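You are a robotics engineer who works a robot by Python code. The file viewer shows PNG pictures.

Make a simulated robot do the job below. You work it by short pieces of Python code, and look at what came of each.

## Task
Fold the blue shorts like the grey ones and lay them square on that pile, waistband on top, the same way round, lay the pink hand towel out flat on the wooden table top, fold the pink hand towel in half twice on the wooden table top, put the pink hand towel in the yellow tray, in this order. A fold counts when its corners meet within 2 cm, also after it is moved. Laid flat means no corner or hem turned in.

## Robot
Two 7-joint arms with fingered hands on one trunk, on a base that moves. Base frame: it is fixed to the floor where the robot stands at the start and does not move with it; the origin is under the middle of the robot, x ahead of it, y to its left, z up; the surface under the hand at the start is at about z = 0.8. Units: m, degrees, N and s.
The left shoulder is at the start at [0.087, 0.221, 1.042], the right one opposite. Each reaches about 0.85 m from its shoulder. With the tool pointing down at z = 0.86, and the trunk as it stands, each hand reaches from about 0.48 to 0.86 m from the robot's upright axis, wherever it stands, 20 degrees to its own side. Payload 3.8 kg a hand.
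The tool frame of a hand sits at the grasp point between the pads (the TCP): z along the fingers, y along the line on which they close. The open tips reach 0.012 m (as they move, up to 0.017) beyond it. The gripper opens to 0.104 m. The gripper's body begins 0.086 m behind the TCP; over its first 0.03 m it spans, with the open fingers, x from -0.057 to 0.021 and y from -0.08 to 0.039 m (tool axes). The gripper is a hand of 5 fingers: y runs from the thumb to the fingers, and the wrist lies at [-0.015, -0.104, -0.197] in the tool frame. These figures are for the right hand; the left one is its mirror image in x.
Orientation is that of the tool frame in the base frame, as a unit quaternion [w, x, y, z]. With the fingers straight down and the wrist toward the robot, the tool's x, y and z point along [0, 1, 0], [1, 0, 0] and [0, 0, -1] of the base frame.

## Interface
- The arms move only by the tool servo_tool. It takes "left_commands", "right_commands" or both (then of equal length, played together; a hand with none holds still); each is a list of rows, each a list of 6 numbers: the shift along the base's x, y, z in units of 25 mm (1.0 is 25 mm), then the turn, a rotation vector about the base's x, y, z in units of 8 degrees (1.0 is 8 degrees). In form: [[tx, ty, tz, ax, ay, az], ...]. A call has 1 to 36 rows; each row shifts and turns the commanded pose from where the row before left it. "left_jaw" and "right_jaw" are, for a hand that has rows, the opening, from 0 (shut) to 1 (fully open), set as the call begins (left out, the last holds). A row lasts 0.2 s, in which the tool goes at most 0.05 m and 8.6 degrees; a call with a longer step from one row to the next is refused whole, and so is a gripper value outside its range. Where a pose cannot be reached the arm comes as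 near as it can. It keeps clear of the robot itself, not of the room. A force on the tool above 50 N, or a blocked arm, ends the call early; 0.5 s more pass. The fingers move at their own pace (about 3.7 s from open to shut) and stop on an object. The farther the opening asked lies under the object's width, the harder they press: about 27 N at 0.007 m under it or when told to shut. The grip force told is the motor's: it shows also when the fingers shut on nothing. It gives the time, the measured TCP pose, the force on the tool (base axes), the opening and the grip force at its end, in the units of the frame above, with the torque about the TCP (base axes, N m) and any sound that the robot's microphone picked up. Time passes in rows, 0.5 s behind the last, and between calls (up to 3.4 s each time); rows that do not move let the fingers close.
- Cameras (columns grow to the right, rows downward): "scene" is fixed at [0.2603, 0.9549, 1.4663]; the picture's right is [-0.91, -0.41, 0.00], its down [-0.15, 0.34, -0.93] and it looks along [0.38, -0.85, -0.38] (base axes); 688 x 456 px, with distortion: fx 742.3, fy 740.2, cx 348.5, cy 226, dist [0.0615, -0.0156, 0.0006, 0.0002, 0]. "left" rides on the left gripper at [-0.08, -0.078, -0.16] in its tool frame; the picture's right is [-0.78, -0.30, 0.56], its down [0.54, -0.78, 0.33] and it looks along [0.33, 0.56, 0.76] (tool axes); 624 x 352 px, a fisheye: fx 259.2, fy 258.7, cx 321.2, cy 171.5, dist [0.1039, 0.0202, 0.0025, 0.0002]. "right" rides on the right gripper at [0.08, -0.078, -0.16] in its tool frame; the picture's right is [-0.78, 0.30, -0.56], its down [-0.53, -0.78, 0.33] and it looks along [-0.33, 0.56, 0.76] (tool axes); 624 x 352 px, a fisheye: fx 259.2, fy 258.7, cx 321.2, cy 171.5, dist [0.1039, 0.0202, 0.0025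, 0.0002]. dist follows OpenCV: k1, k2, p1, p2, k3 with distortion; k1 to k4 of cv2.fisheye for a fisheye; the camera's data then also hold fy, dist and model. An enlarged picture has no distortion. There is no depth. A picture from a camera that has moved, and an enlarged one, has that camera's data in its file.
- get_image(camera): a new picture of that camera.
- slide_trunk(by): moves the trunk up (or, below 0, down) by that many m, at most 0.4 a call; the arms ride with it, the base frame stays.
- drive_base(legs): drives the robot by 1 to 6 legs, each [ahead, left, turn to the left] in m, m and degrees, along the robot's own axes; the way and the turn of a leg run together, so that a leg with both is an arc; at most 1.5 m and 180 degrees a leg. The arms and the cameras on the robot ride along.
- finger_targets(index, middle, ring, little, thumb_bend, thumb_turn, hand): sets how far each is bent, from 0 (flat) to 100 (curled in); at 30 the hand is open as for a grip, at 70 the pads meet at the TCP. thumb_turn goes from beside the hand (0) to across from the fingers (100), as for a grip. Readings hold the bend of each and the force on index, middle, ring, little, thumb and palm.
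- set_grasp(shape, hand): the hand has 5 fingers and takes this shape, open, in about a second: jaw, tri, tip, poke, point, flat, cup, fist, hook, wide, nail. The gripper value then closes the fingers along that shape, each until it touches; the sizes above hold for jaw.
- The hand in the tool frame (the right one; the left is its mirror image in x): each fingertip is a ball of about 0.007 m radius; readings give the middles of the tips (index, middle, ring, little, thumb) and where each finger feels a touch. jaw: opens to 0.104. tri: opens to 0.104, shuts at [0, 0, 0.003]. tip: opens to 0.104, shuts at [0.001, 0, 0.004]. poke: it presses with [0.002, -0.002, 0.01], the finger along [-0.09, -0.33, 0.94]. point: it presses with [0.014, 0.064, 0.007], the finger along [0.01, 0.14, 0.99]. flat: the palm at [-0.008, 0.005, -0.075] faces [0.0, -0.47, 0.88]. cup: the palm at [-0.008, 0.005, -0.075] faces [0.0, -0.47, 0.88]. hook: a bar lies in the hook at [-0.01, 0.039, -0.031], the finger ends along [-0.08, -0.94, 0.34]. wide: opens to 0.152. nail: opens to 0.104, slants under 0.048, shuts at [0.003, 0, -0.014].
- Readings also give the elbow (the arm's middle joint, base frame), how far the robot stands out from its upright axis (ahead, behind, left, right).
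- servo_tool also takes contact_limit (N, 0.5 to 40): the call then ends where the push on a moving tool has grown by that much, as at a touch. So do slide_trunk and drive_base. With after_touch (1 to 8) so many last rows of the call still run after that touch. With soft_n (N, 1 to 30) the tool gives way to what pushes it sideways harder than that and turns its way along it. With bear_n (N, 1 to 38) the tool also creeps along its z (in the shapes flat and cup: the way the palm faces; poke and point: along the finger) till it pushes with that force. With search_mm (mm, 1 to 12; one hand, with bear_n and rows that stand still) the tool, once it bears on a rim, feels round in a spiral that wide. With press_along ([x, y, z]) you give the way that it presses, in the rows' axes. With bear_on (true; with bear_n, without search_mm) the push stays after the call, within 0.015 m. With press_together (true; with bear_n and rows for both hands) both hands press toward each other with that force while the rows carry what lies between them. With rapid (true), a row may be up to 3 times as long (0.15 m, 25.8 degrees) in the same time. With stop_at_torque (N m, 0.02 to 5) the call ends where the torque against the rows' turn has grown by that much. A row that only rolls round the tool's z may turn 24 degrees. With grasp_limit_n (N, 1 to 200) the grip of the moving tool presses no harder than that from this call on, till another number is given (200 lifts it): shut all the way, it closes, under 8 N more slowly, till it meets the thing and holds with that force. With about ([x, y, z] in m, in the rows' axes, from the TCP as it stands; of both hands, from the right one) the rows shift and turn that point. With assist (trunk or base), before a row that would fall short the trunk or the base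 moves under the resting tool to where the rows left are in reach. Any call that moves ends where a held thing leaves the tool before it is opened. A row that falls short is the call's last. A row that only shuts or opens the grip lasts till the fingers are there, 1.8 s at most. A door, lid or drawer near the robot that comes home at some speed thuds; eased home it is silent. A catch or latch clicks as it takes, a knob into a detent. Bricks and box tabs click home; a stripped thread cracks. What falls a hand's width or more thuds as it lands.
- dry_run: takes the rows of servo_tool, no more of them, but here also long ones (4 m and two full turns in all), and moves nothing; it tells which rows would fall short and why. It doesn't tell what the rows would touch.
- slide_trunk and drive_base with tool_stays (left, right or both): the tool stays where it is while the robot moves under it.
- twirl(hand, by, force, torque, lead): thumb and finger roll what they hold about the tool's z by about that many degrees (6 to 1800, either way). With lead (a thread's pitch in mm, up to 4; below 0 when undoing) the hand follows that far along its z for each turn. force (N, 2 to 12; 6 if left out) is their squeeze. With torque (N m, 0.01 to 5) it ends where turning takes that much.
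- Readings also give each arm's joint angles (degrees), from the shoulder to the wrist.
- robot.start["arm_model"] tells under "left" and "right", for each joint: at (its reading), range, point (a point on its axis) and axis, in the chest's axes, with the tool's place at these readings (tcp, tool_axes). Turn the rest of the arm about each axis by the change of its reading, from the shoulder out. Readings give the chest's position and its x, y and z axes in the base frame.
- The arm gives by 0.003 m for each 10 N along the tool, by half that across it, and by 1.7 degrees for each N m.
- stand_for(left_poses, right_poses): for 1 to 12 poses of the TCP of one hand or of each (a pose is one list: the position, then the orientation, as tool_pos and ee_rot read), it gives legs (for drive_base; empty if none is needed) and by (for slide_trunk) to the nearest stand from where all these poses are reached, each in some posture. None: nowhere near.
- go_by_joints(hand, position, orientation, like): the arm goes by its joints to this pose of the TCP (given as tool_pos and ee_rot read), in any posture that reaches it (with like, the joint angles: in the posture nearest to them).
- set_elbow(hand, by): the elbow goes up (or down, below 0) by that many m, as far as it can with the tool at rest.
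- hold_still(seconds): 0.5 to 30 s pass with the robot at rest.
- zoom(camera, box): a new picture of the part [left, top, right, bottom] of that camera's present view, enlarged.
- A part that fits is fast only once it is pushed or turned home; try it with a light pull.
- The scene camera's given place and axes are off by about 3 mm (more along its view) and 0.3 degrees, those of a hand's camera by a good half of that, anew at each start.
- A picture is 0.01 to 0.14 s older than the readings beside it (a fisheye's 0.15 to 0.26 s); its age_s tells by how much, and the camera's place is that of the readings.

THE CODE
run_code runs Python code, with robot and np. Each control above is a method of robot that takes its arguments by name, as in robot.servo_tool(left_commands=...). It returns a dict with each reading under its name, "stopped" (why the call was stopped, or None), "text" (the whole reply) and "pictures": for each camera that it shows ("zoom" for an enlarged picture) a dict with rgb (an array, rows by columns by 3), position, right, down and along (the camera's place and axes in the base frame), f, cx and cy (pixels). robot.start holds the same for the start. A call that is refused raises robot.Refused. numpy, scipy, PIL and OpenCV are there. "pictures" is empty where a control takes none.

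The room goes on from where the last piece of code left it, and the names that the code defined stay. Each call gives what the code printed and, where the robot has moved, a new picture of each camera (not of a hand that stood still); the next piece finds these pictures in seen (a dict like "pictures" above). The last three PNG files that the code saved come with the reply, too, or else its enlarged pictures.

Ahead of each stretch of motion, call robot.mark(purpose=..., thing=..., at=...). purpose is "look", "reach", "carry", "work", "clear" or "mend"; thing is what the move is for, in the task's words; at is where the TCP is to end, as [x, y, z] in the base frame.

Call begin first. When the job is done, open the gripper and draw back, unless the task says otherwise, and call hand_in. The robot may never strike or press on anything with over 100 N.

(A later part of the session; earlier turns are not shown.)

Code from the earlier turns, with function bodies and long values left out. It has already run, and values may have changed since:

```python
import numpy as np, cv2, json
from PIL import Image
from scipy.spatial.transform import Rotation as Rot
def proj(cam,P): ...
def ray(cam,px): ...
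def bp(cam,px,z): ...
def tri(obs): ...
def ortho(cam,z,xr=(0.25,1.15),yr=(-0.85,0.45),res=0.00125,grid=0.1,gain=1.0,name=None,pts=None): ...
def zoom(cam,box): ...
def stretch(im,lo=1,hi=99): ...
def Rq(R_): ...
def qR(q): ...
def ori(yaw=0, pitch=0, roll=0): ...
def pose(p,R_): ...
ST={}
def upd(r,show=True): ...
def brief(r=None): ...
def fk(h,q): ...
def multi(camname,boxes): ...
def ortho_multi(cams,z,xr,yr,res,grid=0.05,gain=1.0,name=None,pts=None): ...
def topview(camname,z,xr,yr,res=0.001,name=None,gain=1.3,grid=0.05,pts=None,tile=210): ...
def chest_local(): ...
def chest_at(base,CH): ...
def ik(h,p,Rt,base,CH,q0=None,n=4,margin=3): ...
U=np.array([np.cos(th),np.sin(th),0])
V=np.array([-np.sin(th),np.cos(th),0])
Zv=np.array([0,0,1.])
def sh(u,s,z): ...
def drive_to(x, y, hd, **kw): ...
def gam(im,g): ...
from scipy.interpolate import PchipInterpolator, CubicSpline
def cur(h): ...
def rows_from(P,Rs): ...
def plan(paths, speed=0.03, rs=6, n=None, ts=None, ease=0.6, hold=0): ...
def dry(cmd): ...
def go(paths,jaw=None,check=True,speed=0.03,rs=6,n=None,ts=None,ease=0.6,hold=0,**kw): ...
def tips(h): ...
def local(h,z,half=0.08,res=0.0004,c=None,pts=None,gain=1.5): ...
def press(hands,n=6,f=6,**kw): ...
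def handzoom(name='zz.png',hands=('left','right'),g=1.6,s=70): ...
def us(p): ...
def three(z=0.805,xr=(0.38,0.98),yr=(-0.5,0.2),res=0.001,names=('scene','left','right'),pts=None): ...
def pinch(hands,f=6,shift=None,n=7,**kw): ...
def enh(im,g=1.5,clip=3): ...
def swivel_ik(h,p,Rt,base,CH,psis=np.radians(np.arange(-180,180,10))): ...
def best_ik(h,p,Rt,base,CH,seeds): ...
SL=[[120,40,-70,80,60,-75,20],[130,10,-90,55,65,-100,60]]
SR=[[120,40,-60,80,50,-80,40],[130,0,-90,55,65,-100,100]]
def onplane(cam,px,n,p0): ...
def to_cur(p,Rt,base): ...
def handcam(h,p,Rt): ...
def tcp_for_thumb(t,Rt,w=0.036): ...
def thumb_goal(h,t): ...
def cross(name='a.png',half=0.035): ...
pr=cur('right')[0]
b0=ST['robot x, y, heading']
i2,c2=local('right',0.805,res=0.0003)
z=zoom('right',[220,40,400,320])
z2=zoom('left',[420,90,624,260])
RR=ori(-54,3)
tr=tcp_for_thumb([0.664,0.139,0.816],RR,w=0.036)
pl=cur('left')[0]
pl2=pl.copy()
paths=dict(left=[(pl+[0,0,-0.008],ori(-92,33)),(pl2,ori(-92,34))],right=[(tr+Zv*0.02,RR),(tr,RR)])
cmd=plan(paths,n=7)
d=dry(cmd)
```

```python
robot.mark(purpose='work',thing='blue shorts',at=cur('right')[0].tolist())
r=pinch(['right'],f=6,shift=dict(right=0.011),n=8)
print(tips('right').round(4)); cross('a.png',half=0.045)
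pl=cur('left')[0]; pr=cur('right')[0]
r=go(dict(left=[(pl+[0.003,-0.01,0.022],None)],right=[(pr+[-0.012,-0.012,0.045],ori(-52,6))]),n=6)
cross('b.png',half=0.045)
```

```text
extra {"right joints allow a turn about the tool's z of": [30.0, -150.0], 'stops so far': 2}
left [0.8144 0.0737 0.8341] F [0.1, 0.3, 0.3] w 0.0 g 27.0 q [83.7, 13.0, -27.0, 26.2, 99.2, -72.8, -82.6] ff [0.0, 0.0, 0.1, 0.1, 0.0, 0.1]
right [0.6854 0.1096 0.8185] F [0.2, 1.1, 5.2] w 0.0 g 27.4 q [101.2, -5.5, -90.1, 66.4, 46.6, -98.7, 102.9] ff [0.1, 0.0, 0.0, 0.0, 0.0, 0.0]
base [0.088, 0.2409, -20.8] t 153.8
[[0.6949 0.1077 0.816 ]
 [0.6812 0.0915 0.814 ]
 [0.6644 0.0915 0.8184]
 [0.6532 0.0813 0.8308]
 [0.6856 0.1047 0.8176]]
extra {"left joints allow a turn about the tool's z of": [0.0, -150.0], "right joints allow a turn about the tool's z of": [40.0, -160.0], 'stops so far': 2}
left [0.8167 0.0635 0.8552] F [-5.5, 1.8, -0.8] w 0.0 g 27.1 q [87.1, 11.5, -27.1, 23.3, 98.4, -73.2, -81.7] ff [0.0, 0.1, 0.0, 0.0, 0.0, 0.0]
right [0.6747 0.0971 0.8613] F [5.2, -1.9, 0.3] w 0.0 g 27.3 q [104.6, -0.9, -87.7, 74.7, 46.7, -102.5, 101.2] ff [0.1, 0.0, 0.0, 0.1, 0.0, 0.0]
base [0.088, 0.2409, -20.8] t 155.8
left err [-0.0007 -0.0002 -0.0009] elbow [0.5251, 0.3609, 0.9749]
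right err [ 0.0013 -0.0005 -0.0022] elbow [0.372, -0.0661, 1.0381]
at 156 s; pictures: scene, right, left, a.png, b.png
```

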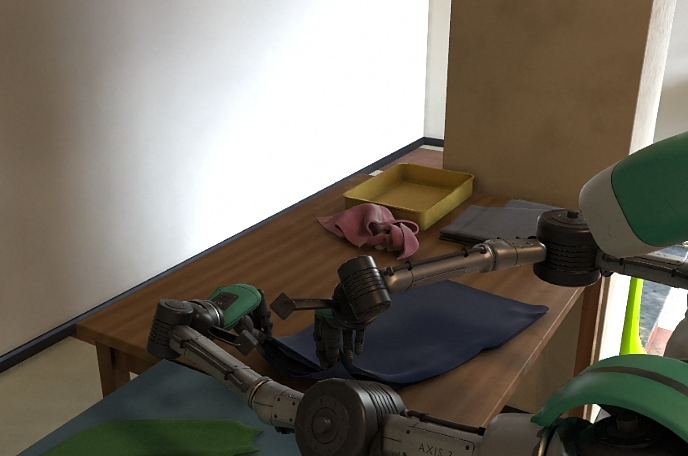

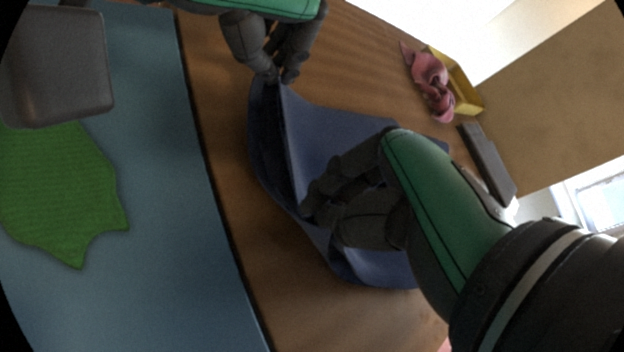

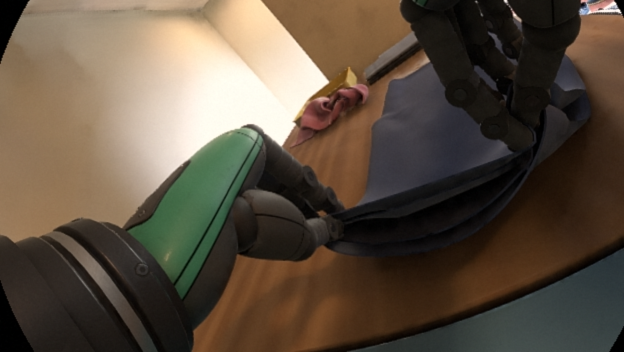

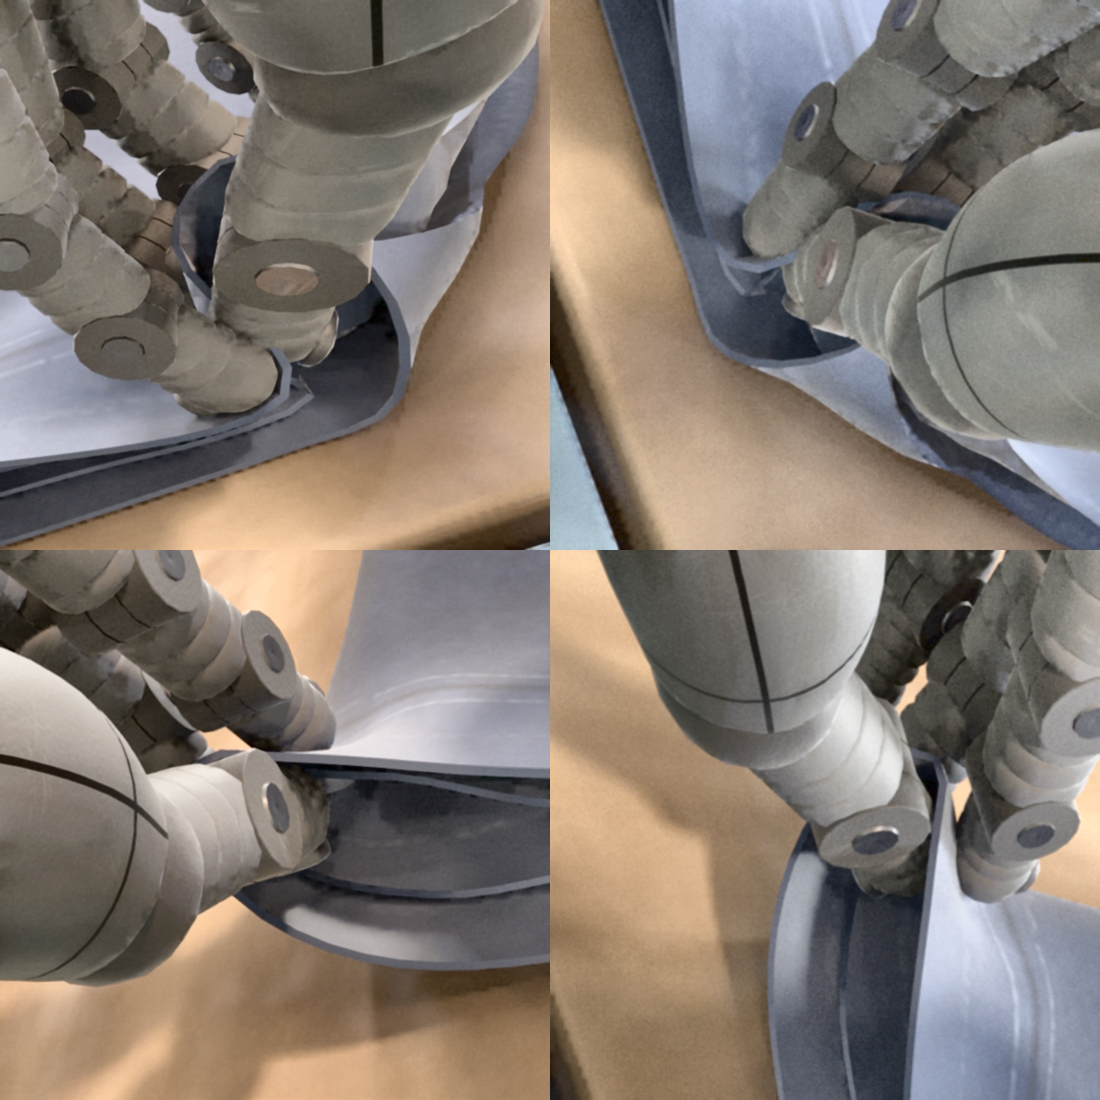

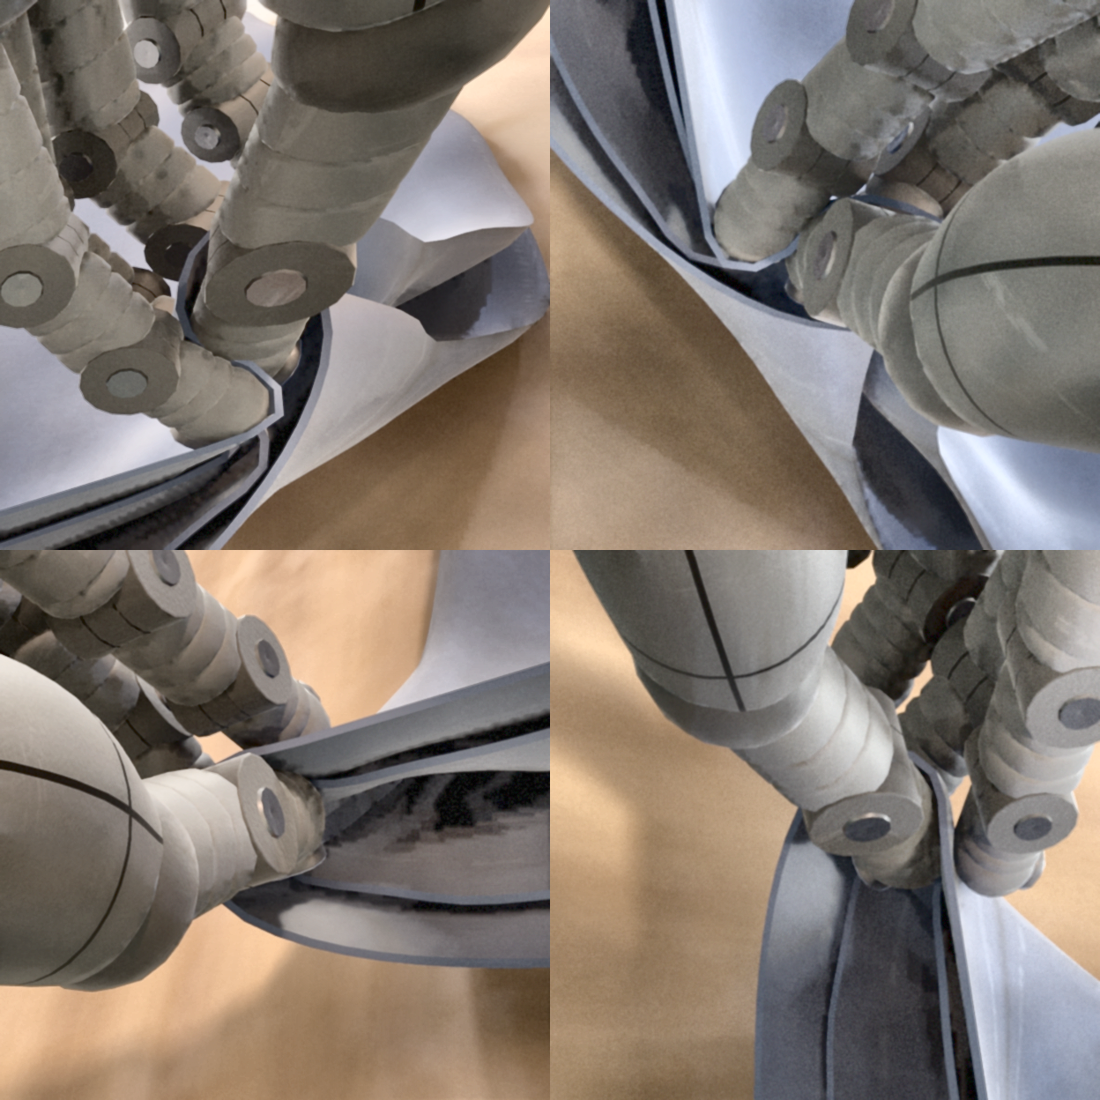

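```python
def pair(mid,ang,d,yl,yr,pl_=20,pr_=10,rl=0,rr=0):
    """poses of both hands on a line through mid; ang: direction from the right hand to the left"""
    e=np.array([np.cos(np.radians(ang)),np.sin(np.radians(ang)),0]); mid=np.array(mid,float)
    return (mid+e*d/2,ori(yl,pl_,rl)),(mid-e*d/2,ori(yr,pr_,rr))
def pairpath(lst): return dict(left=[a for a,b in lst],right=[b for a,b in lst])
pl=cur('left')[0]; pr=cur('right')[0]; print(np.linalg.norm(pl-pr),(pl+pr)/2)
Dw=0.139
paths=pairpath([pair([0.735,0.045,0.91],-10,Dw,-88,-47,34,10),pair([0.67,-0.07,1.10],8,Dw,-72,-28,38,20)])
cmd=plan(paths,speed=0.025); d=dry(cmd)
if 'every row is in reach' in d['text']:
    robot.mark(purpose='carry',thing='blue shorts',at=paths['right'][-1][0].tolist())
    r=go(paths,speed=0.025)
    zs=zoom('scene',[280,130,580,430]); Image.fromarray(gam(zs['rgb'],1.6)).save('zs.png')
    cross('b.png',half=0.06)
```

```text
0.14604851933518534 [0.7457  0.0803  0.85825]
DRY every row is in reach
left fingertips at the last pose, as now bent (base frame): [[0.735, -0.07, 1.099], [0.752, -0.061, 1.097], [0.765, -0.052, 1.1], [0.779, -0.042, 1.111], [0.737, -0.058, 1.093]]
right fingertips at the last pose, as now bent (base frame): [[0.61, -0.074, 1.098], [0.608, -0.098, 1.098], [0.59, -0.106, 1.101], [0.58, -0.117, 1.112], [0.603, -0.085, 1.101]]
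extra {"left joints allow a turn about the tool's z of": [40.0, -120.0], "right joints allow a turn about the tool's z of": [120.0, -150.0], 'stops so far': 2}
left [ 0.7392 -0.061   1.1006] F [-0.7, -0.4, -0.8] w 0.0 g 27.0 q [94.4, 12.3, -39.0, 68.0, 70.7, -53.7, -12.8] ff [0.1, 0.0, 0.0, 0.1, 0.0, 0.0]
right [ 0.5988 -0.079   1.0993] F [0.3, 0.3, -0.9] w 0.0 g 27.0 q [123.7, 40.9, -74.3, 107.4, 56.7, -93.8, 66.4] ff [0.0, 0.0, 0.0, 0.0, 0.1, 0.1]
base [0.088, 0.2409, -20.8] t 159.3
left err [ 0.0004 -0.0007  0.0006] elbow [0.53, 0.358, 1.005]
right err [-0.0024  0.0007 -0.0007] elbow [0.2391, -0.2328, 1.1209]
at 160 s; pictures: scene, right, left, zs.png, b.png
```

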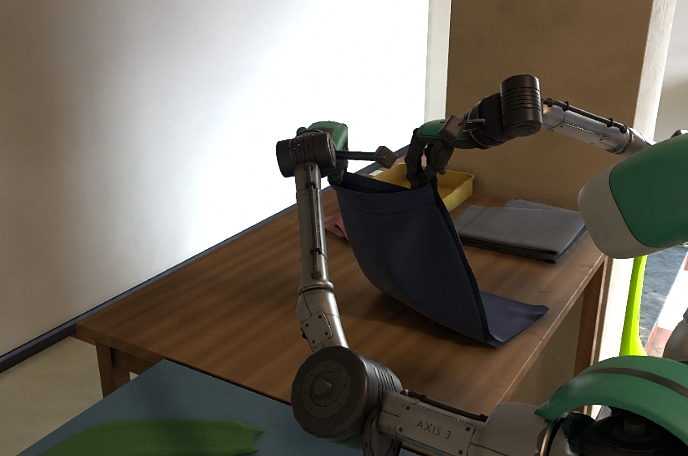

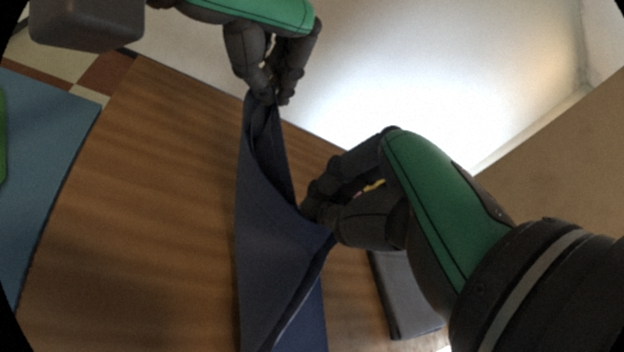

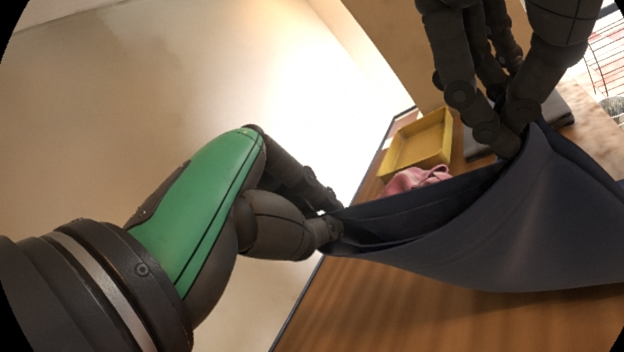

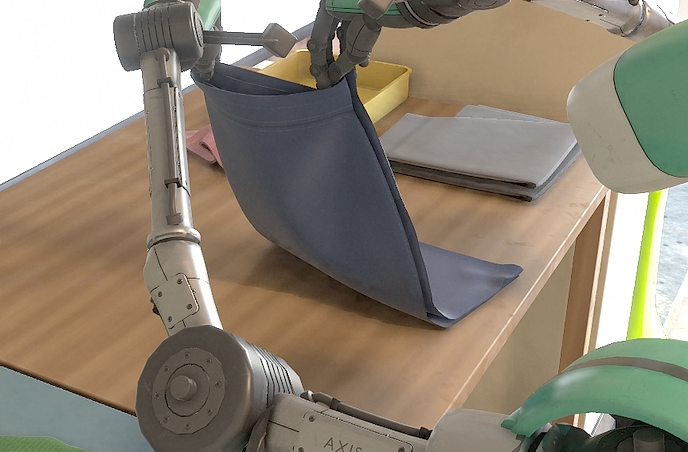

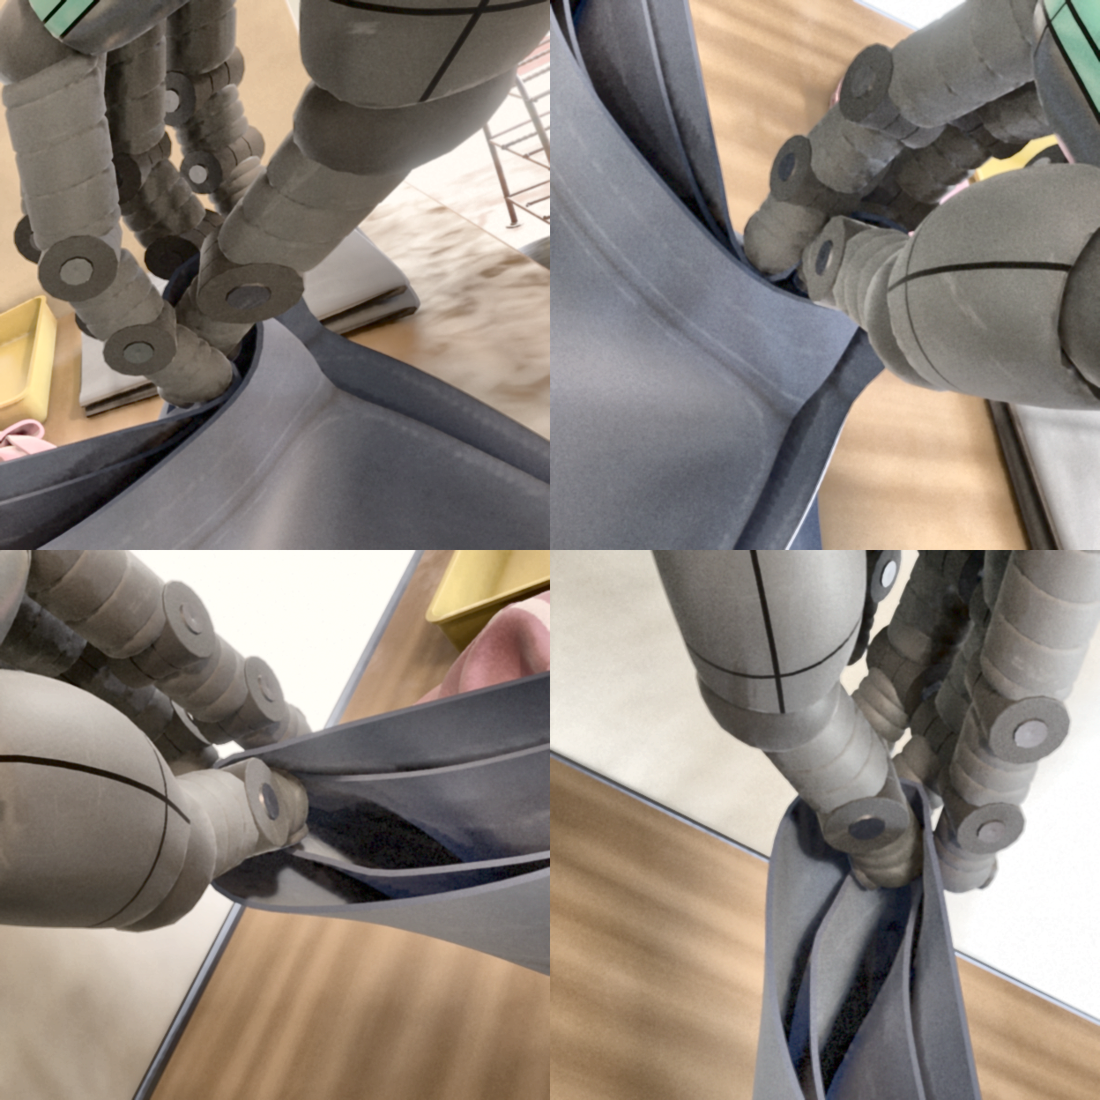

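```python
robot.mark(purpose='carry',thing='blue shorts',at=(cur('right')[0]+Zv*0.26).tolist())
r=upd(robot.slide_trunk(by=0.26))
CH_hi=chest_local(); print(CH_hi,ST['left_elbow'],ST['right_elbow'],ST['trunk travel left (down, up)'])
```

```text
extra {'stops so far': 2}
left [ 0.7407 -0.0609  1.3586] F [-0.6, 0.0, -1.2] w 0.0 g 27.2 q [86.4, -4.7, -18.2, 32.4, 64.3, -54.1, -40.2] ff [0.0, 0.1, 0.0, 0.0, 0.1, 0.0]
right [ 0.6007 -0.0795  1.3574] F [0.3, 0.3, -1.5] w 0.0 g 26.4 q [83.8, 26.5, -49.4, 93.7, 32.3, -96.4, 48.2] ff [0.0, 0.0, 0.0, 0.0, 0.0, 0.0]
base [0.088, 0.2409, -20.8] t 163.4
(array([-2.85276026e-02,  1.03725190e-03,  1.32260000e+00]), array([[ 9.99893092e-01,  4.12050196e-04,  1.29803934e-02],
       [-3.54078324e-04,  1.00002208e+00, -9.68864339e-05],
       [-1.30000000e-02,  1.00000000e-04,  9.99900000e-01]])) [0.437, 0.31, 1.3291] [0.2341, -0.1679, 1.3091] [-0.393, 0.063]
at 163 s; pictures: scene, right, left
```

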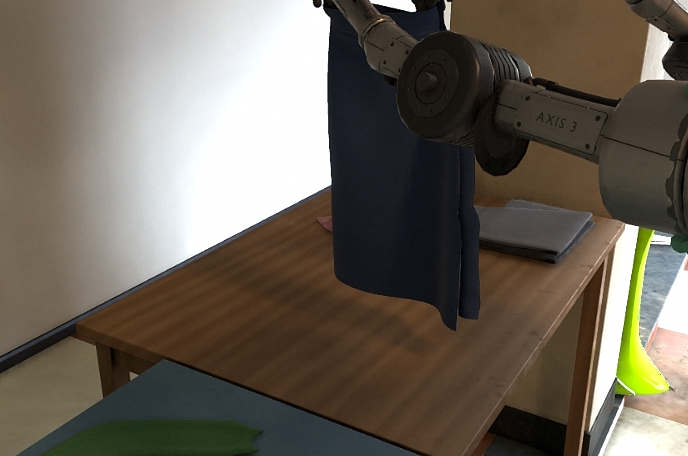

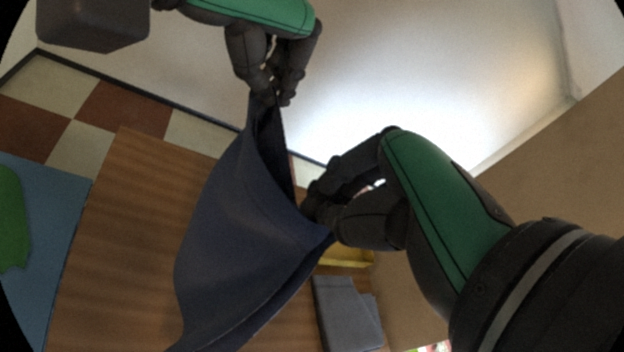

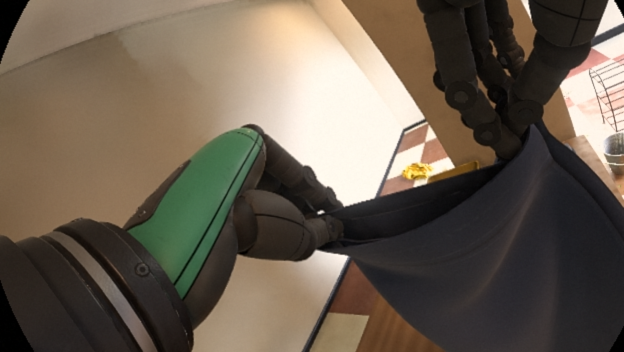

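```python
def CHat(s):
    xs=[-0.1,0,0.26]; x=PchipInterpolator(xs,[0.098,0.0496,-0.0285])(s); z=PchipInterpolator(xs,[0.9316,1.052,1.3226])(s); a=PchipInterpolator(xs,[26.6,15.7,0.74])(s)
    return np.array([float(x),0.001,float(z)]),Rot.from_euler('y',float(a),degrees=True).as_matrix()
ap=np.radians(-5.8); Up=np.array([np.cos(ap),np.sin(ap),0]); Vp=np.array([-np.sin(ap),np.cos(ap),0]); Cp=np.array([0.443,-0.528,0])
def pp(p,q,z): return Cp+Up*p-Vp*q+Zv*z
def pillar_d(P):
    d=np.array(P[:2])-[0.333,-0.815]; a=d@U[:2]; b=d@V[:2]
    return float(np.hypot(max(0,-a,a-0.47),max(0,b)))
def place_pose(p,z,pl_,pr_,yl=-25,yr=22,roll=12,q0=0.02):
    return (pp(p,q0,z),ori(yl,pl_,roll)),(pp(p,q0+Dw,z),ori(yr,pr_,roll))
for roll in(12,-12):
    (a,Ra),(b,Rb)=place_pose(0.255,0.85,0,0,roll=roll)
    print(roll,'wrists',(a+Ra@[0.015,-0.104,-0.197]).round(3),(b+Rb@[-0.015,-0.104,-0.197]).round(3),'cams',(a+Ra@[-0.08,-0.078,-0.16]).round(3),(b+Rb@[0.08,-0.078,-0.16]).round(3))
```

```text
12 wrists [ 0.589 -0.554  1.046] [ 0.605 -0.802  1.04 ] cams [ 0.577 -0.642  0.99 ] [ 0.591 -0.699  1.023]
-12 wrists [ 0.624 -0.479  1.04 ] [ 0.574 -0.727  1.046] cams [ 0.605 -0.581  1.023] [ 0.567 -0.638  0.99 ]
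at 163 s; pictures: none, as the robot has not moved
```

```python
keys=[(0.23,1.30,30,25),(0.0,1.10,25,20),(0.26,0.855,0,0)]
for s in(0.2,0.1):
 for base in((0.12,-0.32,-25),(0.12,-0.38,-20),(0.16,-0.32,-28),(0.08,-0.36,-25),(0.14,-0.26,-32)):
    out=[]
    for p,z,a,b in keys:
        (pl_,Rl_),(pr_,Rr_)=place_pose(p,z,a,b,roll=-12)
        A=best_ik('left',pl_,Rl_,base,CHat(s),[[90,20,-40,80,60,-75,0]]+SL); B=best_ik('right',pr_,Rr_,base,CHat(s),[[85,35,-50,90,50,-80,20]]+SR)
        out.append('L %.3f q4 %d q6 %d R %.3f q4 %d q6 %d el %s d %.2f'%(A[0],A[1][3],A[1][5],B[0],B[1][3],B[1][5],B[2].round(2),pillar_d(B[2])))
    print(s,base,*out,sep='\n    ')
```

```text
0.2
    (0.12, -0.32, -25)
    L 0.000 q4 97 q6 -82 R 0.000 q4 79 q6 -66 el [ 0.22 -0.77  1.23] d 0.12
    L 0.000 q4 132 q6 -103 R 0.000 q4 135 q6 -30 el [-0.06 -0.8   1.27] d 0.39
    L 0.000 q4 58 q6 -50 R 0.000 q4 38 q6 -43 el [ 0.26 -0.67  1.12] d 0.16
0.2
    (0.12, -0.38, -20)
    L 0.000 q4 103 q6 -80 R 0.000 q4 91 q6 -68 el [ 0.24 -0.83  1.23] d 0.09
    L 0.006 q4 139 q6 -99 R 0.024 q4 139 q6 -37 el [-0.01 -0.88  1.25] d 0.34
    L 0.000 q4 65 q6 -50 R 0.000 q4 58 q6 -43 el [ 0.26 -0.76  1.11] d 0.09
0.2
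    (0.16, -0.32, -28)
    L 0.000 q4 106 q6 -88 R 0.000 q4 86 q6 -67 el [ 0.23 -0.77  1.23] d 0.11
    L 0.000 q4 135 q6 -110 R 0.000 q4 139 q6 -26 el [-0.06 -0.79  1.28] d 0.39
    L 0.000 q4 73 q6 -55 R 0.000 q4 53 q6 -44 el [ 0.26 -0.7   1.11] d 0.14
0.2
    (0.08, -0.36, -25)
    L 0.000 q4 97 q6 -78 R 0.000 q4 72 q6 -63 el [ 0.21 -0.78  1.25] d 0.13
    L 0.000 q4 137 q6 -97 R 0.000 q4 133 q6 -40 el [-0.04 -0.86  1.23] d 0.36
    L 0.000 q4 55 q6 -47 R 0.005 q4 10 q6 -36 el [ 0.27 -0.64  1.16] d 0.18
0.2
    (0.14, -0.26, -32)
    L 0.000 q4 95 q6 -86 R 0.000 q4 65 q6 -66 el [ 0.22 -0.7   1.25] d 0.17
    L 0.000 q4 124 q6 -108 R 0.000 q4 124 q6 -35 el [-0.06 -0.73  1.23] d 0.41
    L 0.000 q4 57 q6 -52 R 0.010 q4 10 q6 -40 el [ 0.29 -0.58  1.16] d 0.24
0.1
    (0.12, -0.32, -25)
    L 0.000 q4 91 q6 -91 R 0.000 q4 72 q6 -77 el [ 0.26 -0.76  1.19] d 0.09
    L 0.000 q4 134 q6 -106 R 0.000 q4 138 q6 -81 el [ 0.05 -0.79  1.  ] d 0.28
    L 0.000 q4 80 q6 -67 R 0.000 q4 67 q6 -57 el [ 0.25 -0.74  1.03] d 0.11
0.1
    (0.12, -0.38, -20)
    L 0.000 q4 97 q6 -89 R 0.000 q4 84 q6 -80 el [ 0.29 -0.82  1.18] d 0.04
    L 0.013 q4 139 q6 -110 R 0.029 q4 139 q6 -55 el [ 0.02 -0.89  1.16] d 0.31
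    L 0.000 q4 86 q6 -67 R 0.000 q4 80 q6 -58 el [ 0.26 -0.81  1.03] d 0.07
0.1
    (0.16, -0.32, -28)
    L 0.000 q4 100 q6 -98 R 0.000 q4 79 q6 -79 el [ 0.27 -0.78  1.18] d 0.07
    L 0.000 q4 137 q6 -107 R 0.005 q4 139 q6 -54 el [-0.03 -0.8   1.12] d 0.36
    L 0.000 q4 92 q6 -72 R 0.000 q4 77 q6 -58 el [ 0.25 -0.76  1.03] d 0.10
0.1
    (0.08, -0.36, -25)
    L 0.000 q4 91 q6 -87 R 0.000 q4 66 q6 -73 el [ 0.25 -0.78  1.2 ] d 0.09
    L 0.002 q4 139 q6 -109 R 0.000 q4 136 q6 -78 el [ 0.05 -0.84  1.03] d 0.27
    L 0.000 q4 78 q6 -64 R 0.000 q4 57 q6 -55 el [ 0.25 -0.74  1.04] d 0.11
0.1
    (0.14, -0.26, -32)
    L 0.000 q4 89 q6 -93 R 0.000 q4 58 q6 -76 el [ 0.25 -0.7   1.2 ] d 0.14
    L 0.000 q4 126 q6 -110 R 0.000 q4 127 q6 -72 el [ 0.01 -0.74  1.04] d 0.33
    L 0.000 q4 80 q6 -71 R 0.000 q4 53 q6 -56 el [ 0.25 -0.67  1.04] d 0.16
at 163 s; pictures: none, as the robot has not moved
```

```python
NB=(0.11,-0.29,-28)
(a,Ra),(b,Rb)=place_pose(0.20,1.36,30,25,roll=-12,q0=-0.04)
a,Ra=to_cur(a,Ra,NB); b,Rb=to_cur(b,Rb,NB)
ang=np.degrees(np.arctan2(*(a-b)[[1,0]])); mid=(a+b)/2; m0=(cur('left')[0]+cur('right')[0])/2
print(a,b,ang,mid,m0)
lst=[]
for f in(0.25,0.5,0.75):
    yl=-72+f*(-25+7.2+72); yr=-28+f*(22+7.2+28)
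    lst.append(pair(m0+(mid-m0)*f,8+f*(ang-8),Dw,yl,yr,38-8*f,20+5*f,-12*f,-12*f))
lst.append(((a,Ra),(b,Rb)))
paths=pairpath(lst)
cmd=plan(paths,speed=0.02,rs=4); print(len(cmd['left_commands'])); d=dry(cmd)
if 'every row is in reach' in d['text']:
    robot.mark(purpose='carry',thing='blue shorts',at=pp(0.23,0.16,1.36).tolist())
    r=go(paths,speed=0.02,rs=4)
```

```text
[0.64716652 0.09138716 1.36      ] [ 0.65056259 -0.04757134  1.36      ] 91.39999999999999 [0.64886455 0.02190791 1.36      ] [ 0.6707 -0.0702  1.358 ]
16
DRY every row is in reach
left fingertips at the last pose, as now bent (base frame): [[0.649, 0.082, 1.361], [0.654, 0.101, 1.356], [0.656, 0.116, 1.357], [0.66, 0.134, 1.365], [0.642, 0.092, 1.355]]
right fingertips at the last pose, as now bent (base frame): [[0.651, -0.037, 1.36], [0.669, -0.05, 1.364], [0.663, -0.071, 1.368], [0.665, -0.084, 1.383], [0.656, -0.047, 1.365]]
extra {"left joints allow a turn about the tool's z of": [160.0, -50.0], "right joints allow a turn about the tool's z of": [140.0, -60.0], 'stops so far': 2}
left [0.6465 0.0913 1.3613] F [0.7, -2.1, -0.8] w 0.0 g 27.0 q [67.4, 19.1, -35.5, 105.6, 20.4, -89.2, 46.7] ff [0.0, 0.1, 0.0, 0.0, 0.0, 0.1]
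right [ 0.6496 -0.0471  1.3621] F [-0.7, 1.9, -1.1] w 0.0 g 27.2 q [79.3, 26.6, -40.3, 79.9, 66.4, -67.6, -11.3] ff [0.1, 0.0, 0.0, 0.1, 0.0, 0.0]
base [0.088, 0.2409, -20.8] t 169.7
left err [-0.0007 -0.0001  0.0013] elbow [0.4552, 0.4239, 1.2337]
right err [-0.001   0.0005  0.0021] elbow [0.2301, -0.1701, 1.292]
at 170 s; pictures: scene, right, left
```

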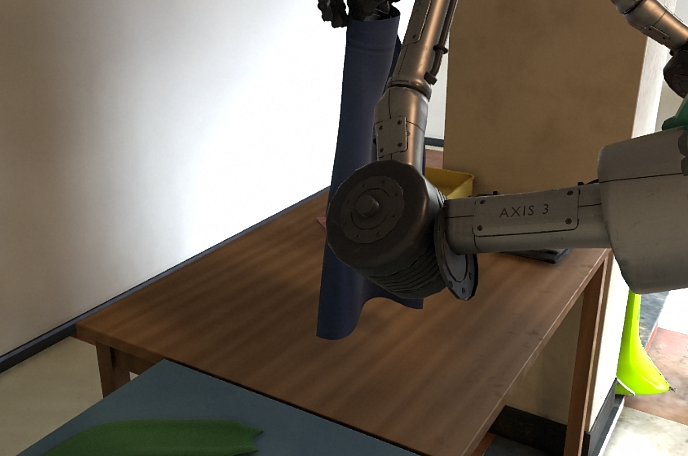

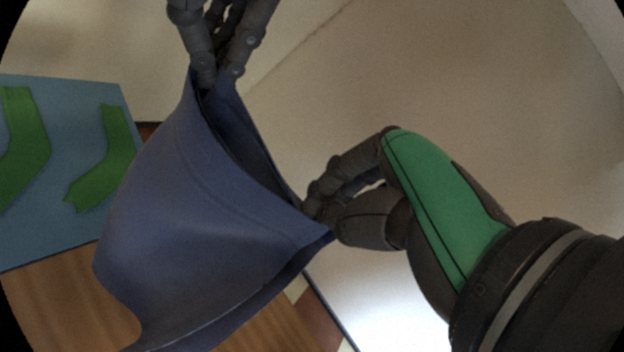

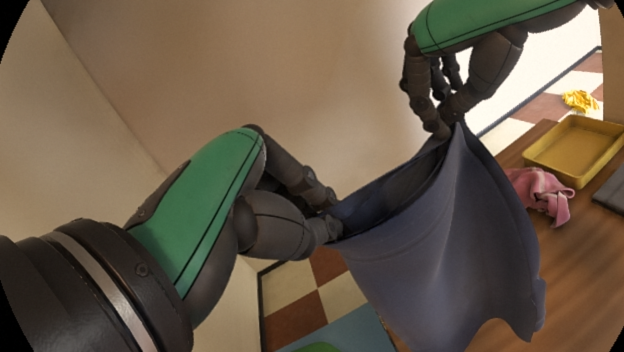

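```python
def leg(b0,b1):
    a=np.radians(b0[2]); d=np.array([[np.cos(a),np.sin(a)],[-np.sin(a),np.cos(a)]])@(np.array(b1[:2])-b0[:2]); w=np.radians(b1[2]-b0[2])
    if abs(w)>1e-4: d=np.linalg.solve(np.array([[np.sin(w),-(1-np.cos(w))],[1-np.cos(w),np.sin(w)]])/w,d)
    return [float(d[0]),float(d[1]),float(b1[2]-b0[2])]
b0=np.array(ST['robot x, y, heading']); b1=np.array([0.065,-0.10,-22])
r=upd(robot.drive_base(legs=[leg(b0,b1),leg(b1,np.array(NB))]))
print(ST['left_elbow'],ST['right_elbow'],pillar_d(ST['right_elbow']))
zs=zoom('scene',[400,20,620,300]); Image.fromarray(gam(zs['rgb'],1.6)).save('zs.png')
cl=topview('left',0.828,(0.3,0.85),(-0.95,-0.4),0.0008,'t_left.png',gain=1.6)
cr=topview('right',0.828,(0.3,0.85),(-0.95,-0.4),0.0008,'t_right.png',gain=1.6)
```

```text
extra {'stops so far': 2}
left [ 0.6459 -0.5163  1.361 ] F [0.3, -2.8, -0.8] w 0.0 g 26.8 q [67.2, 19.3, -35.5, 106.0, 20.2, -89.0, 46.7] ff [0.0, 0.0, 0.1, 0.0, 0.1, 0.0]
right [ 0.6313 -0.6541  1.3616] F [-0.4, 1.7, -0.5] w 0.0 g 26.7 q [79.3, 26.6, -40.3, 79.9, 66.4, -67.6, -11.3] ff [0.1, 0.0, 0.0, 0.1, 0.1, 0.0]
base [0.1113, -0.2919, -28.2] t 175.3
[0.4989, -0.16, 1.233] [0.2001, -0.722, 1.292] 0.16220792212466073
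at 176 s; pictures: scene, right, left, zs.png, t_left.png, t_right.png
```

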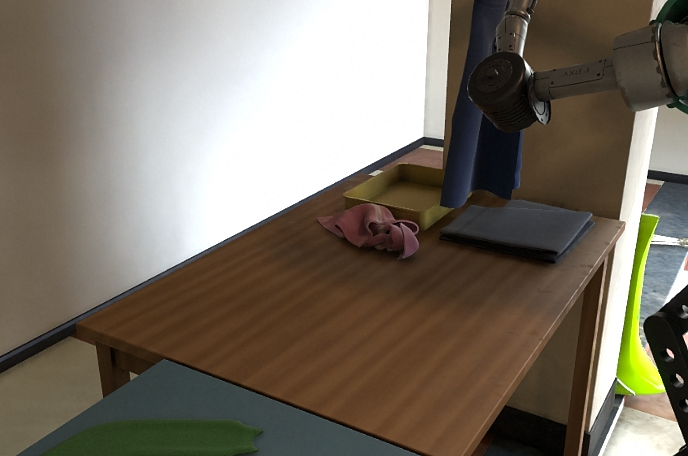

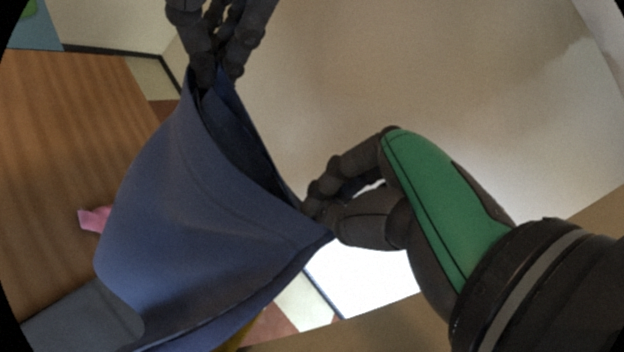

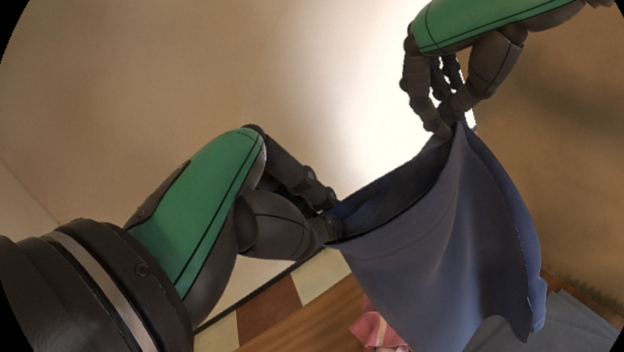

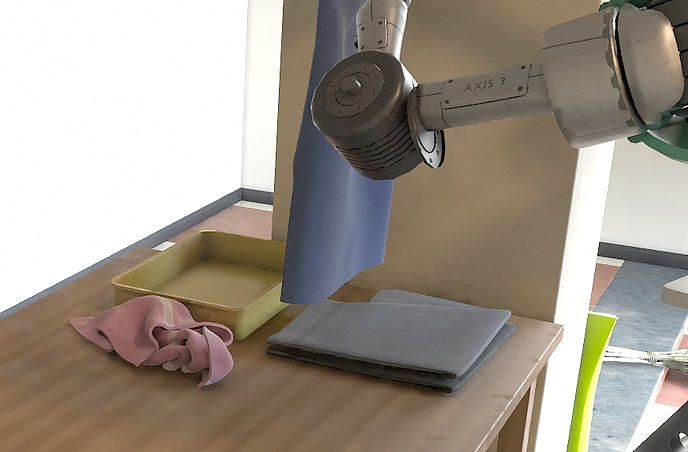

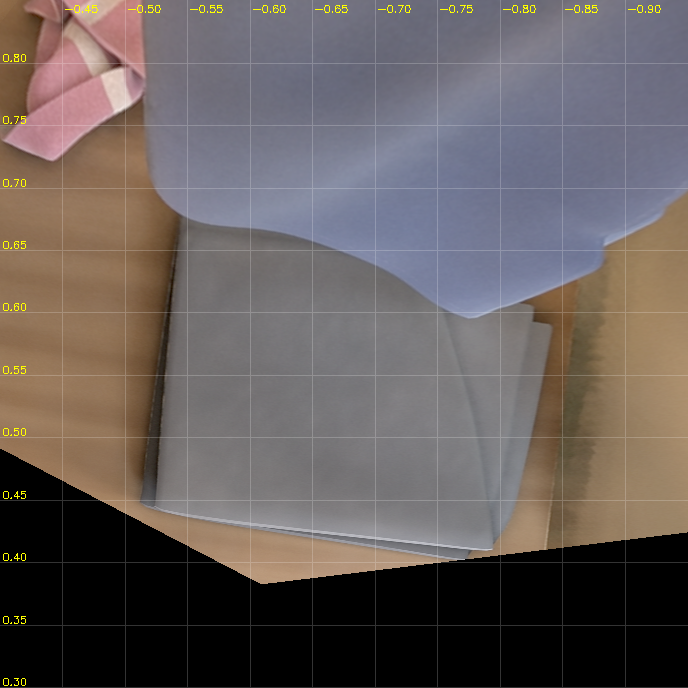

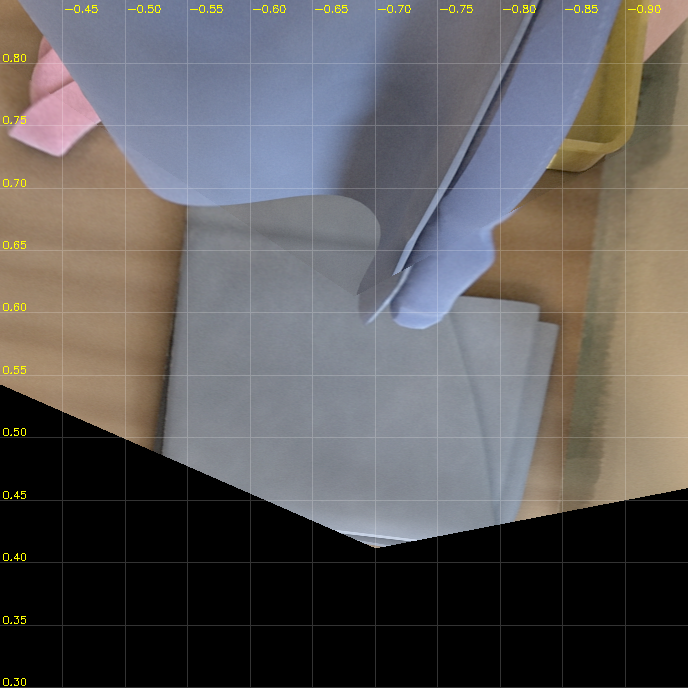

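```python
def geom(L_,R_):
    (a,Ra),(b,Rb)=L_,R_
    wl=a+Ra@[0.015,-0.104,-0.197]; wr=b+Rb@[-0.015,-0.104,-0.197]; cl_=a+Ra@[-0.08,-0.078,-0.16]; cr_=b+Rb@[0.08,-0.078,-0.16]
    return 'wristR %s pillar %.3f camdist %.3f camR-wristL %.3f camL-wristR %.3f'%(wr.round(3),pillar_d(wr),np.linalg.norm(cl_-cr_),np.linalg.norm(cr_-wl),np.linalg.norm(cl_-wr))
B_=ST['robot x, y, heading']
for yl,pl_,rl,yr,pr_,rr in((5,30,-12,50,0,-20),(5,35,0,50,5,-20),(5,35,-10,55,0,-25),(10,35,-15,60,-5,-25),(0,35,-10,45,5,-20)):
    L_=(pp(0.21,0.02,1.32),ori(yl,pl_,rl)); R_=(pp(0.21,0.02+Dw,1.32),ori(yr,pr_,rr))
    A=best_ik('left',*L_,B_,CH_hi,[ST['left_joint angles']]); Bq=best_ik('right',*R_,B_,CH_hi,[ST['right_joint angles']])
    print((yl,pl_,rl,yr,pr_,rr),geom(L_,R_),'L',round(A[0],3),A[1].round(),'R',round(Bq[0],3),Bq[1].round(),Bq[2].round(2),round(pillar_d(Bq[2]),2))
```

```text
(5, 30, -12, 50, 0, -20) wristR [ 0.528 -0.753  1.51 ] pillar 0.086 camdist 0.059 camR-wristL 0.156 camL-wristR 0.151 L 0.0 [  70.   -2.  -46.   84.  -14. -103.   64.] R 0.0 [ 94.  14. -45.  39.  77. -85. -63.] [ 0.25 -0.67  1.36] 0.17
(5, 35, 0, 50, 5, -20) wristR [ 0.518 -0.765  1.5  ] pillar 0.072 camdist 0.047 camR-wristL 0.124 camL-wristR 0.140 L 0.0 [  74.   -7.  -50.   74.  -21. -107.   60.] R 0.0 [ 92.  17. -44.  44.  80. -83. -62.] [ 0.24 -0.68  1.35] 0.16
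(5, 35, -10, 55, 0, -25) wristR [ 0.519 -0.753  1.505] pillar 0.085 camdist 0.061 camR-wristL 0.156 camL-wristR 0.151 L 0.0 [  69.   -3.  -48.   84.  -20. -102.   64.] R 0.0 [ 93.  18. -48.  46.  82. -83. -67.] [ 0.23 -0.69  1.35] 0.16
(10, 35, -15, 60, -5, -25) wristR [ 0.532 -0.748  1.513] pillar 0.091 camdist 0.067 camR-wristL 0.163 camL-wristR 0.154 L 0.0 [  68.   -4.  -47.   85.  -23. -102.   67.] R 0.0 [ 96.  13. -47.  38.  79. -87. -75.] [ 0.25 -0.67  1.37] 0.17
(0, 35, -10, 45, 5, -20) wristR [ 0.513 -0.755  1.5  ] pillar 0.082 camdist 0.062 camR-wristL 0.161 camL-wristR 0.161 L 0.0 [ 68.   0. -47.  88. -16. -99.  62.] R 0.0 [ 90.  19. -45.  49.  79. -81. -54.] [ 0.23 -0.69  1.34] 0.16
at 176 s; pictures: none, as the robot has not moved
```

```python
L_=(pp(0.21,-0.025,1.355),ori(0,35,-15)); R_=(pp(0.21,-0.025+Dw-0.001,1.345),ori(52,0,-22)); print(geom(L_,R_))
paths=dict(left=[L_],right=[R_])
cmd=plan(paths,speed=0.02,rs=4); d=dry(cmd)
def drape():
    zs=zoom('scene',[410,100,610,280])
    ims=[]
    for h in('left','right'):
        cams=topview(h,0.828,(0.35,0.85),(-0.92,-0.42),0.001,None,1.6); ims.append(ortho_multi(cams,0.828,(0.35,0.85),(-0.92,-0.42),0.001,0.05,1.6))
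    Image.fromarray(np.hstack(ims)).save('t.png'); Image.fromarray(gam(zs['rgb'],1.6)).save('zs.png')
if 'every row is in reach' in d['text']:
    r=go(paths,speed=0.02,rs=4,hold=3); print(pillar_d(ST['right_elbow'])); drape()
```

```text
wristR [ 0.529 -0.707  1.533] pillar 0.132 camdist 0.081 camR-wristL 0.184 camL-wristR 0.171
DRY every row is in reach
left fingertips at the last pose, as now bent (base frame): [[0.66, -0.532, 1.356], [0.659, -0.513, 1.349], [0.657, -0.498, 1.349], [0.655, -0.479, 1.357], [0.651, -0.524, 1.349]]
right fingertips at the last pose, as now bent (base frame): [[0.637, -0.653, 1.34], [0.66, -0.656, 1.343], [0.663, -0.674, 1.356], [0.671, -0.679, 1.372], [0.648, -0.656, 1.346]]
extra {'left_mean force': [-0.18, -4.67, -1.71], 'right_mean force': [-0.41, 4.58, -0.03], "left joints allow a turn about the tool's z of": [220.0, -30.0], "right joints allow a turn about the tool's z of": [160.0, -10.0], 'stops so far': 2}
left [ 0.6537 -0.5243  1.3544] F [-0.2, -4.7, -1.6] w 0.0 g 27.1 q [70.6, 11.7, -46.5, 100.4, -4.4, -100.8, 63.7] ff [0.0, 0.0, 0.1, 0.0, 0.0, 0.0]
right [ 0.6408 -0.6592  1.3451] F [-0.4, 4.7, 0.1] w 0.0 g 26.5 q [94.7, 12.6, -46.0, 46.5, 77.1, -85.5, -57.1] ff [0.0, 0.0, 0.1, 0.0, 0.1, 0.0]
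base [0.1113, -0.2916, -28.1] t 182.4
left err [-0.0008  0.     -0.0006] elbow [0.4889, -0.2032, 1.242]
right err [0.0003 0.0024 0.0001] elbow [0.2492, -0.6681, 1.3639]
0.16912140609633064
at 183 s; pictures: scene, right, left, t.png, zs.png
```

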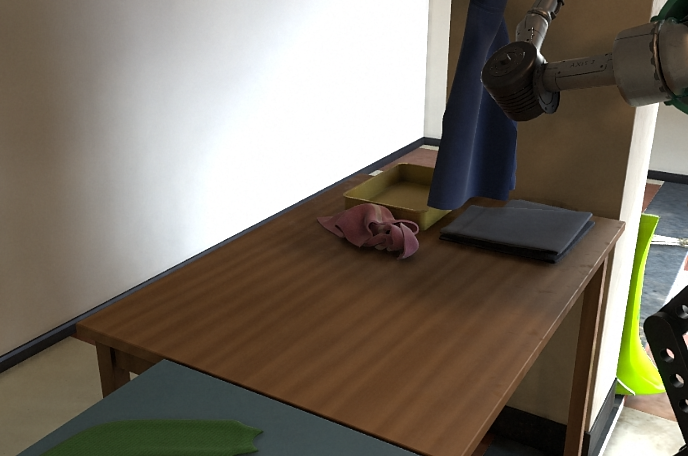

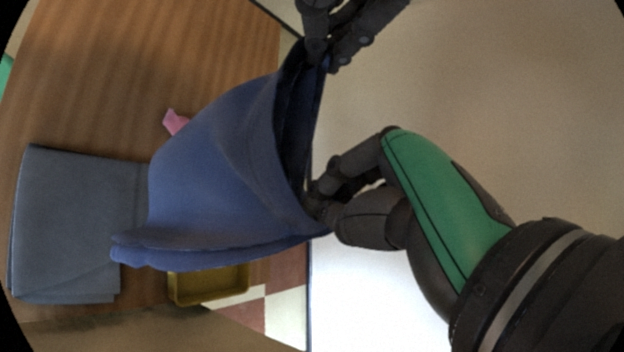

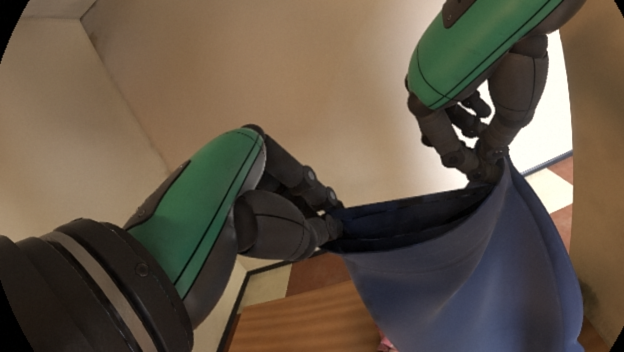

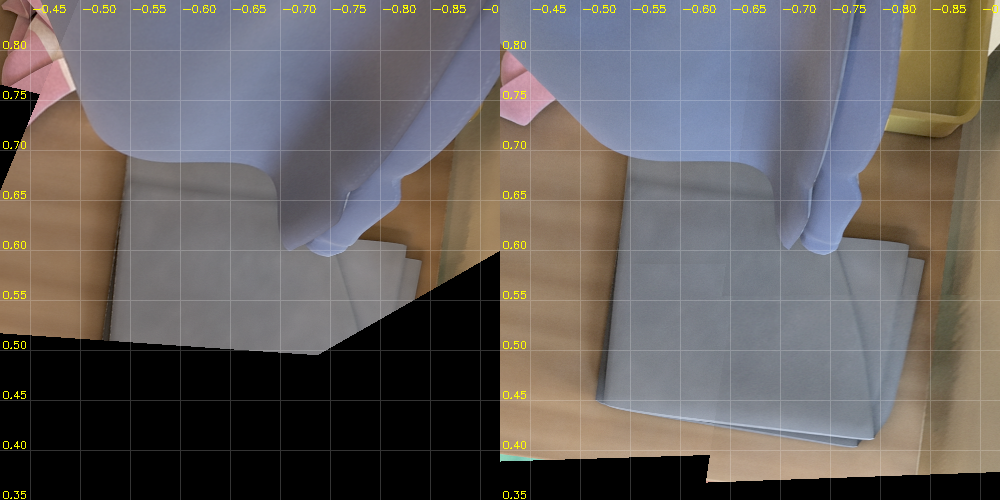

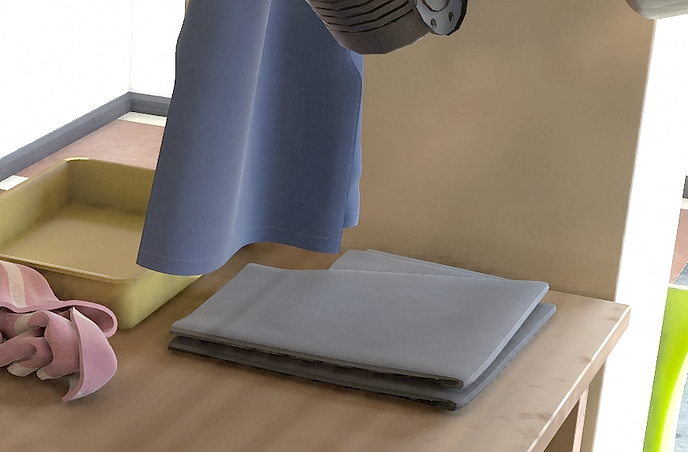

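```python
zs=zoom('scene',[410,100,610,280]); cR=robot.get_image(camera='right')['pictures']['right']; cL=robot.get_image(camera='left')['pictures']['left']
def pq(P): d=np.r_[P[0],P[1],0]-Cp; return np.round([d@Up,-d@Vp],3)
def viaortho(cam,xy,z0=0.828): return (cam,proj(cam,np.array([xy[0],xy[1],z0])))
for n,o in dict(B_outer=[(zs,(340,252)),viaortho(cR,(0.601,-0.708))],B_outer2=[viaortho(cL,(0.599,-0.712)),viaortho(cR,(0.601,-0.708))],T_outer=[(zs,(358,224)),viaortho(cR,(0.597,-0.748))]).items():
    p,r_=tri(o); print(n,p.round(3),np.round(r_,3),pq(p))
for z in(0.87,0.88,0.89): print('inner',bp(zs,(137,263),z).round(3),pq(bp(zs,(137,263),z)),'bulge',pq(bp(zs,(190,275),z)),'valley',pq(bp(zs,(255,242),z)))
print(pq(cur('left')[0]),pq(cur('right')[0]))
for z in (0.88,): print([pq(bp(*viaortho(cR,xy),z)) for xy in((0.715,-0.5),(0.69,-0.55),(0.688,-0.66),(0.66,-0.693),(0.601,-0.708))])
```

```text
B_outer [ 0.59  -0.705  0.861] [0.005 0.005] [0.164 0.161]
B_outer2 [ 0.595 -0.705  0.859] [0.001 0.001] [0.169 0.16 ]
T_outer [ 0.582 -0.74   0.878] [0.006 0.006] [0.16  0.197]
inner [ 0.742 -0.574  0.87 ] [0.302 0.015] bulge [0.248 0.011] valley [0.229 0.122]
inner [ 0.734 -0.548  0.88 ] [ 0.291 -0.01 ] bulge [ 0.238 -0.014] valley [0.219 0.095]
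inner [ 0.726 -0.522  0.89 ] [ 0.281 -0.034] bulge [ 0.229 -0.039] valley [0.21  0.069]
[ 0.209 -0.025] [0.21  0.111]
[array([ 0.25 , -0.042]), array([0.232, 0.006]), array([0.241, 0.106]), array([0.218, 0.139]), array([0.166, 0.158])]
at 183 s; pictures: 640_zoom.png
```

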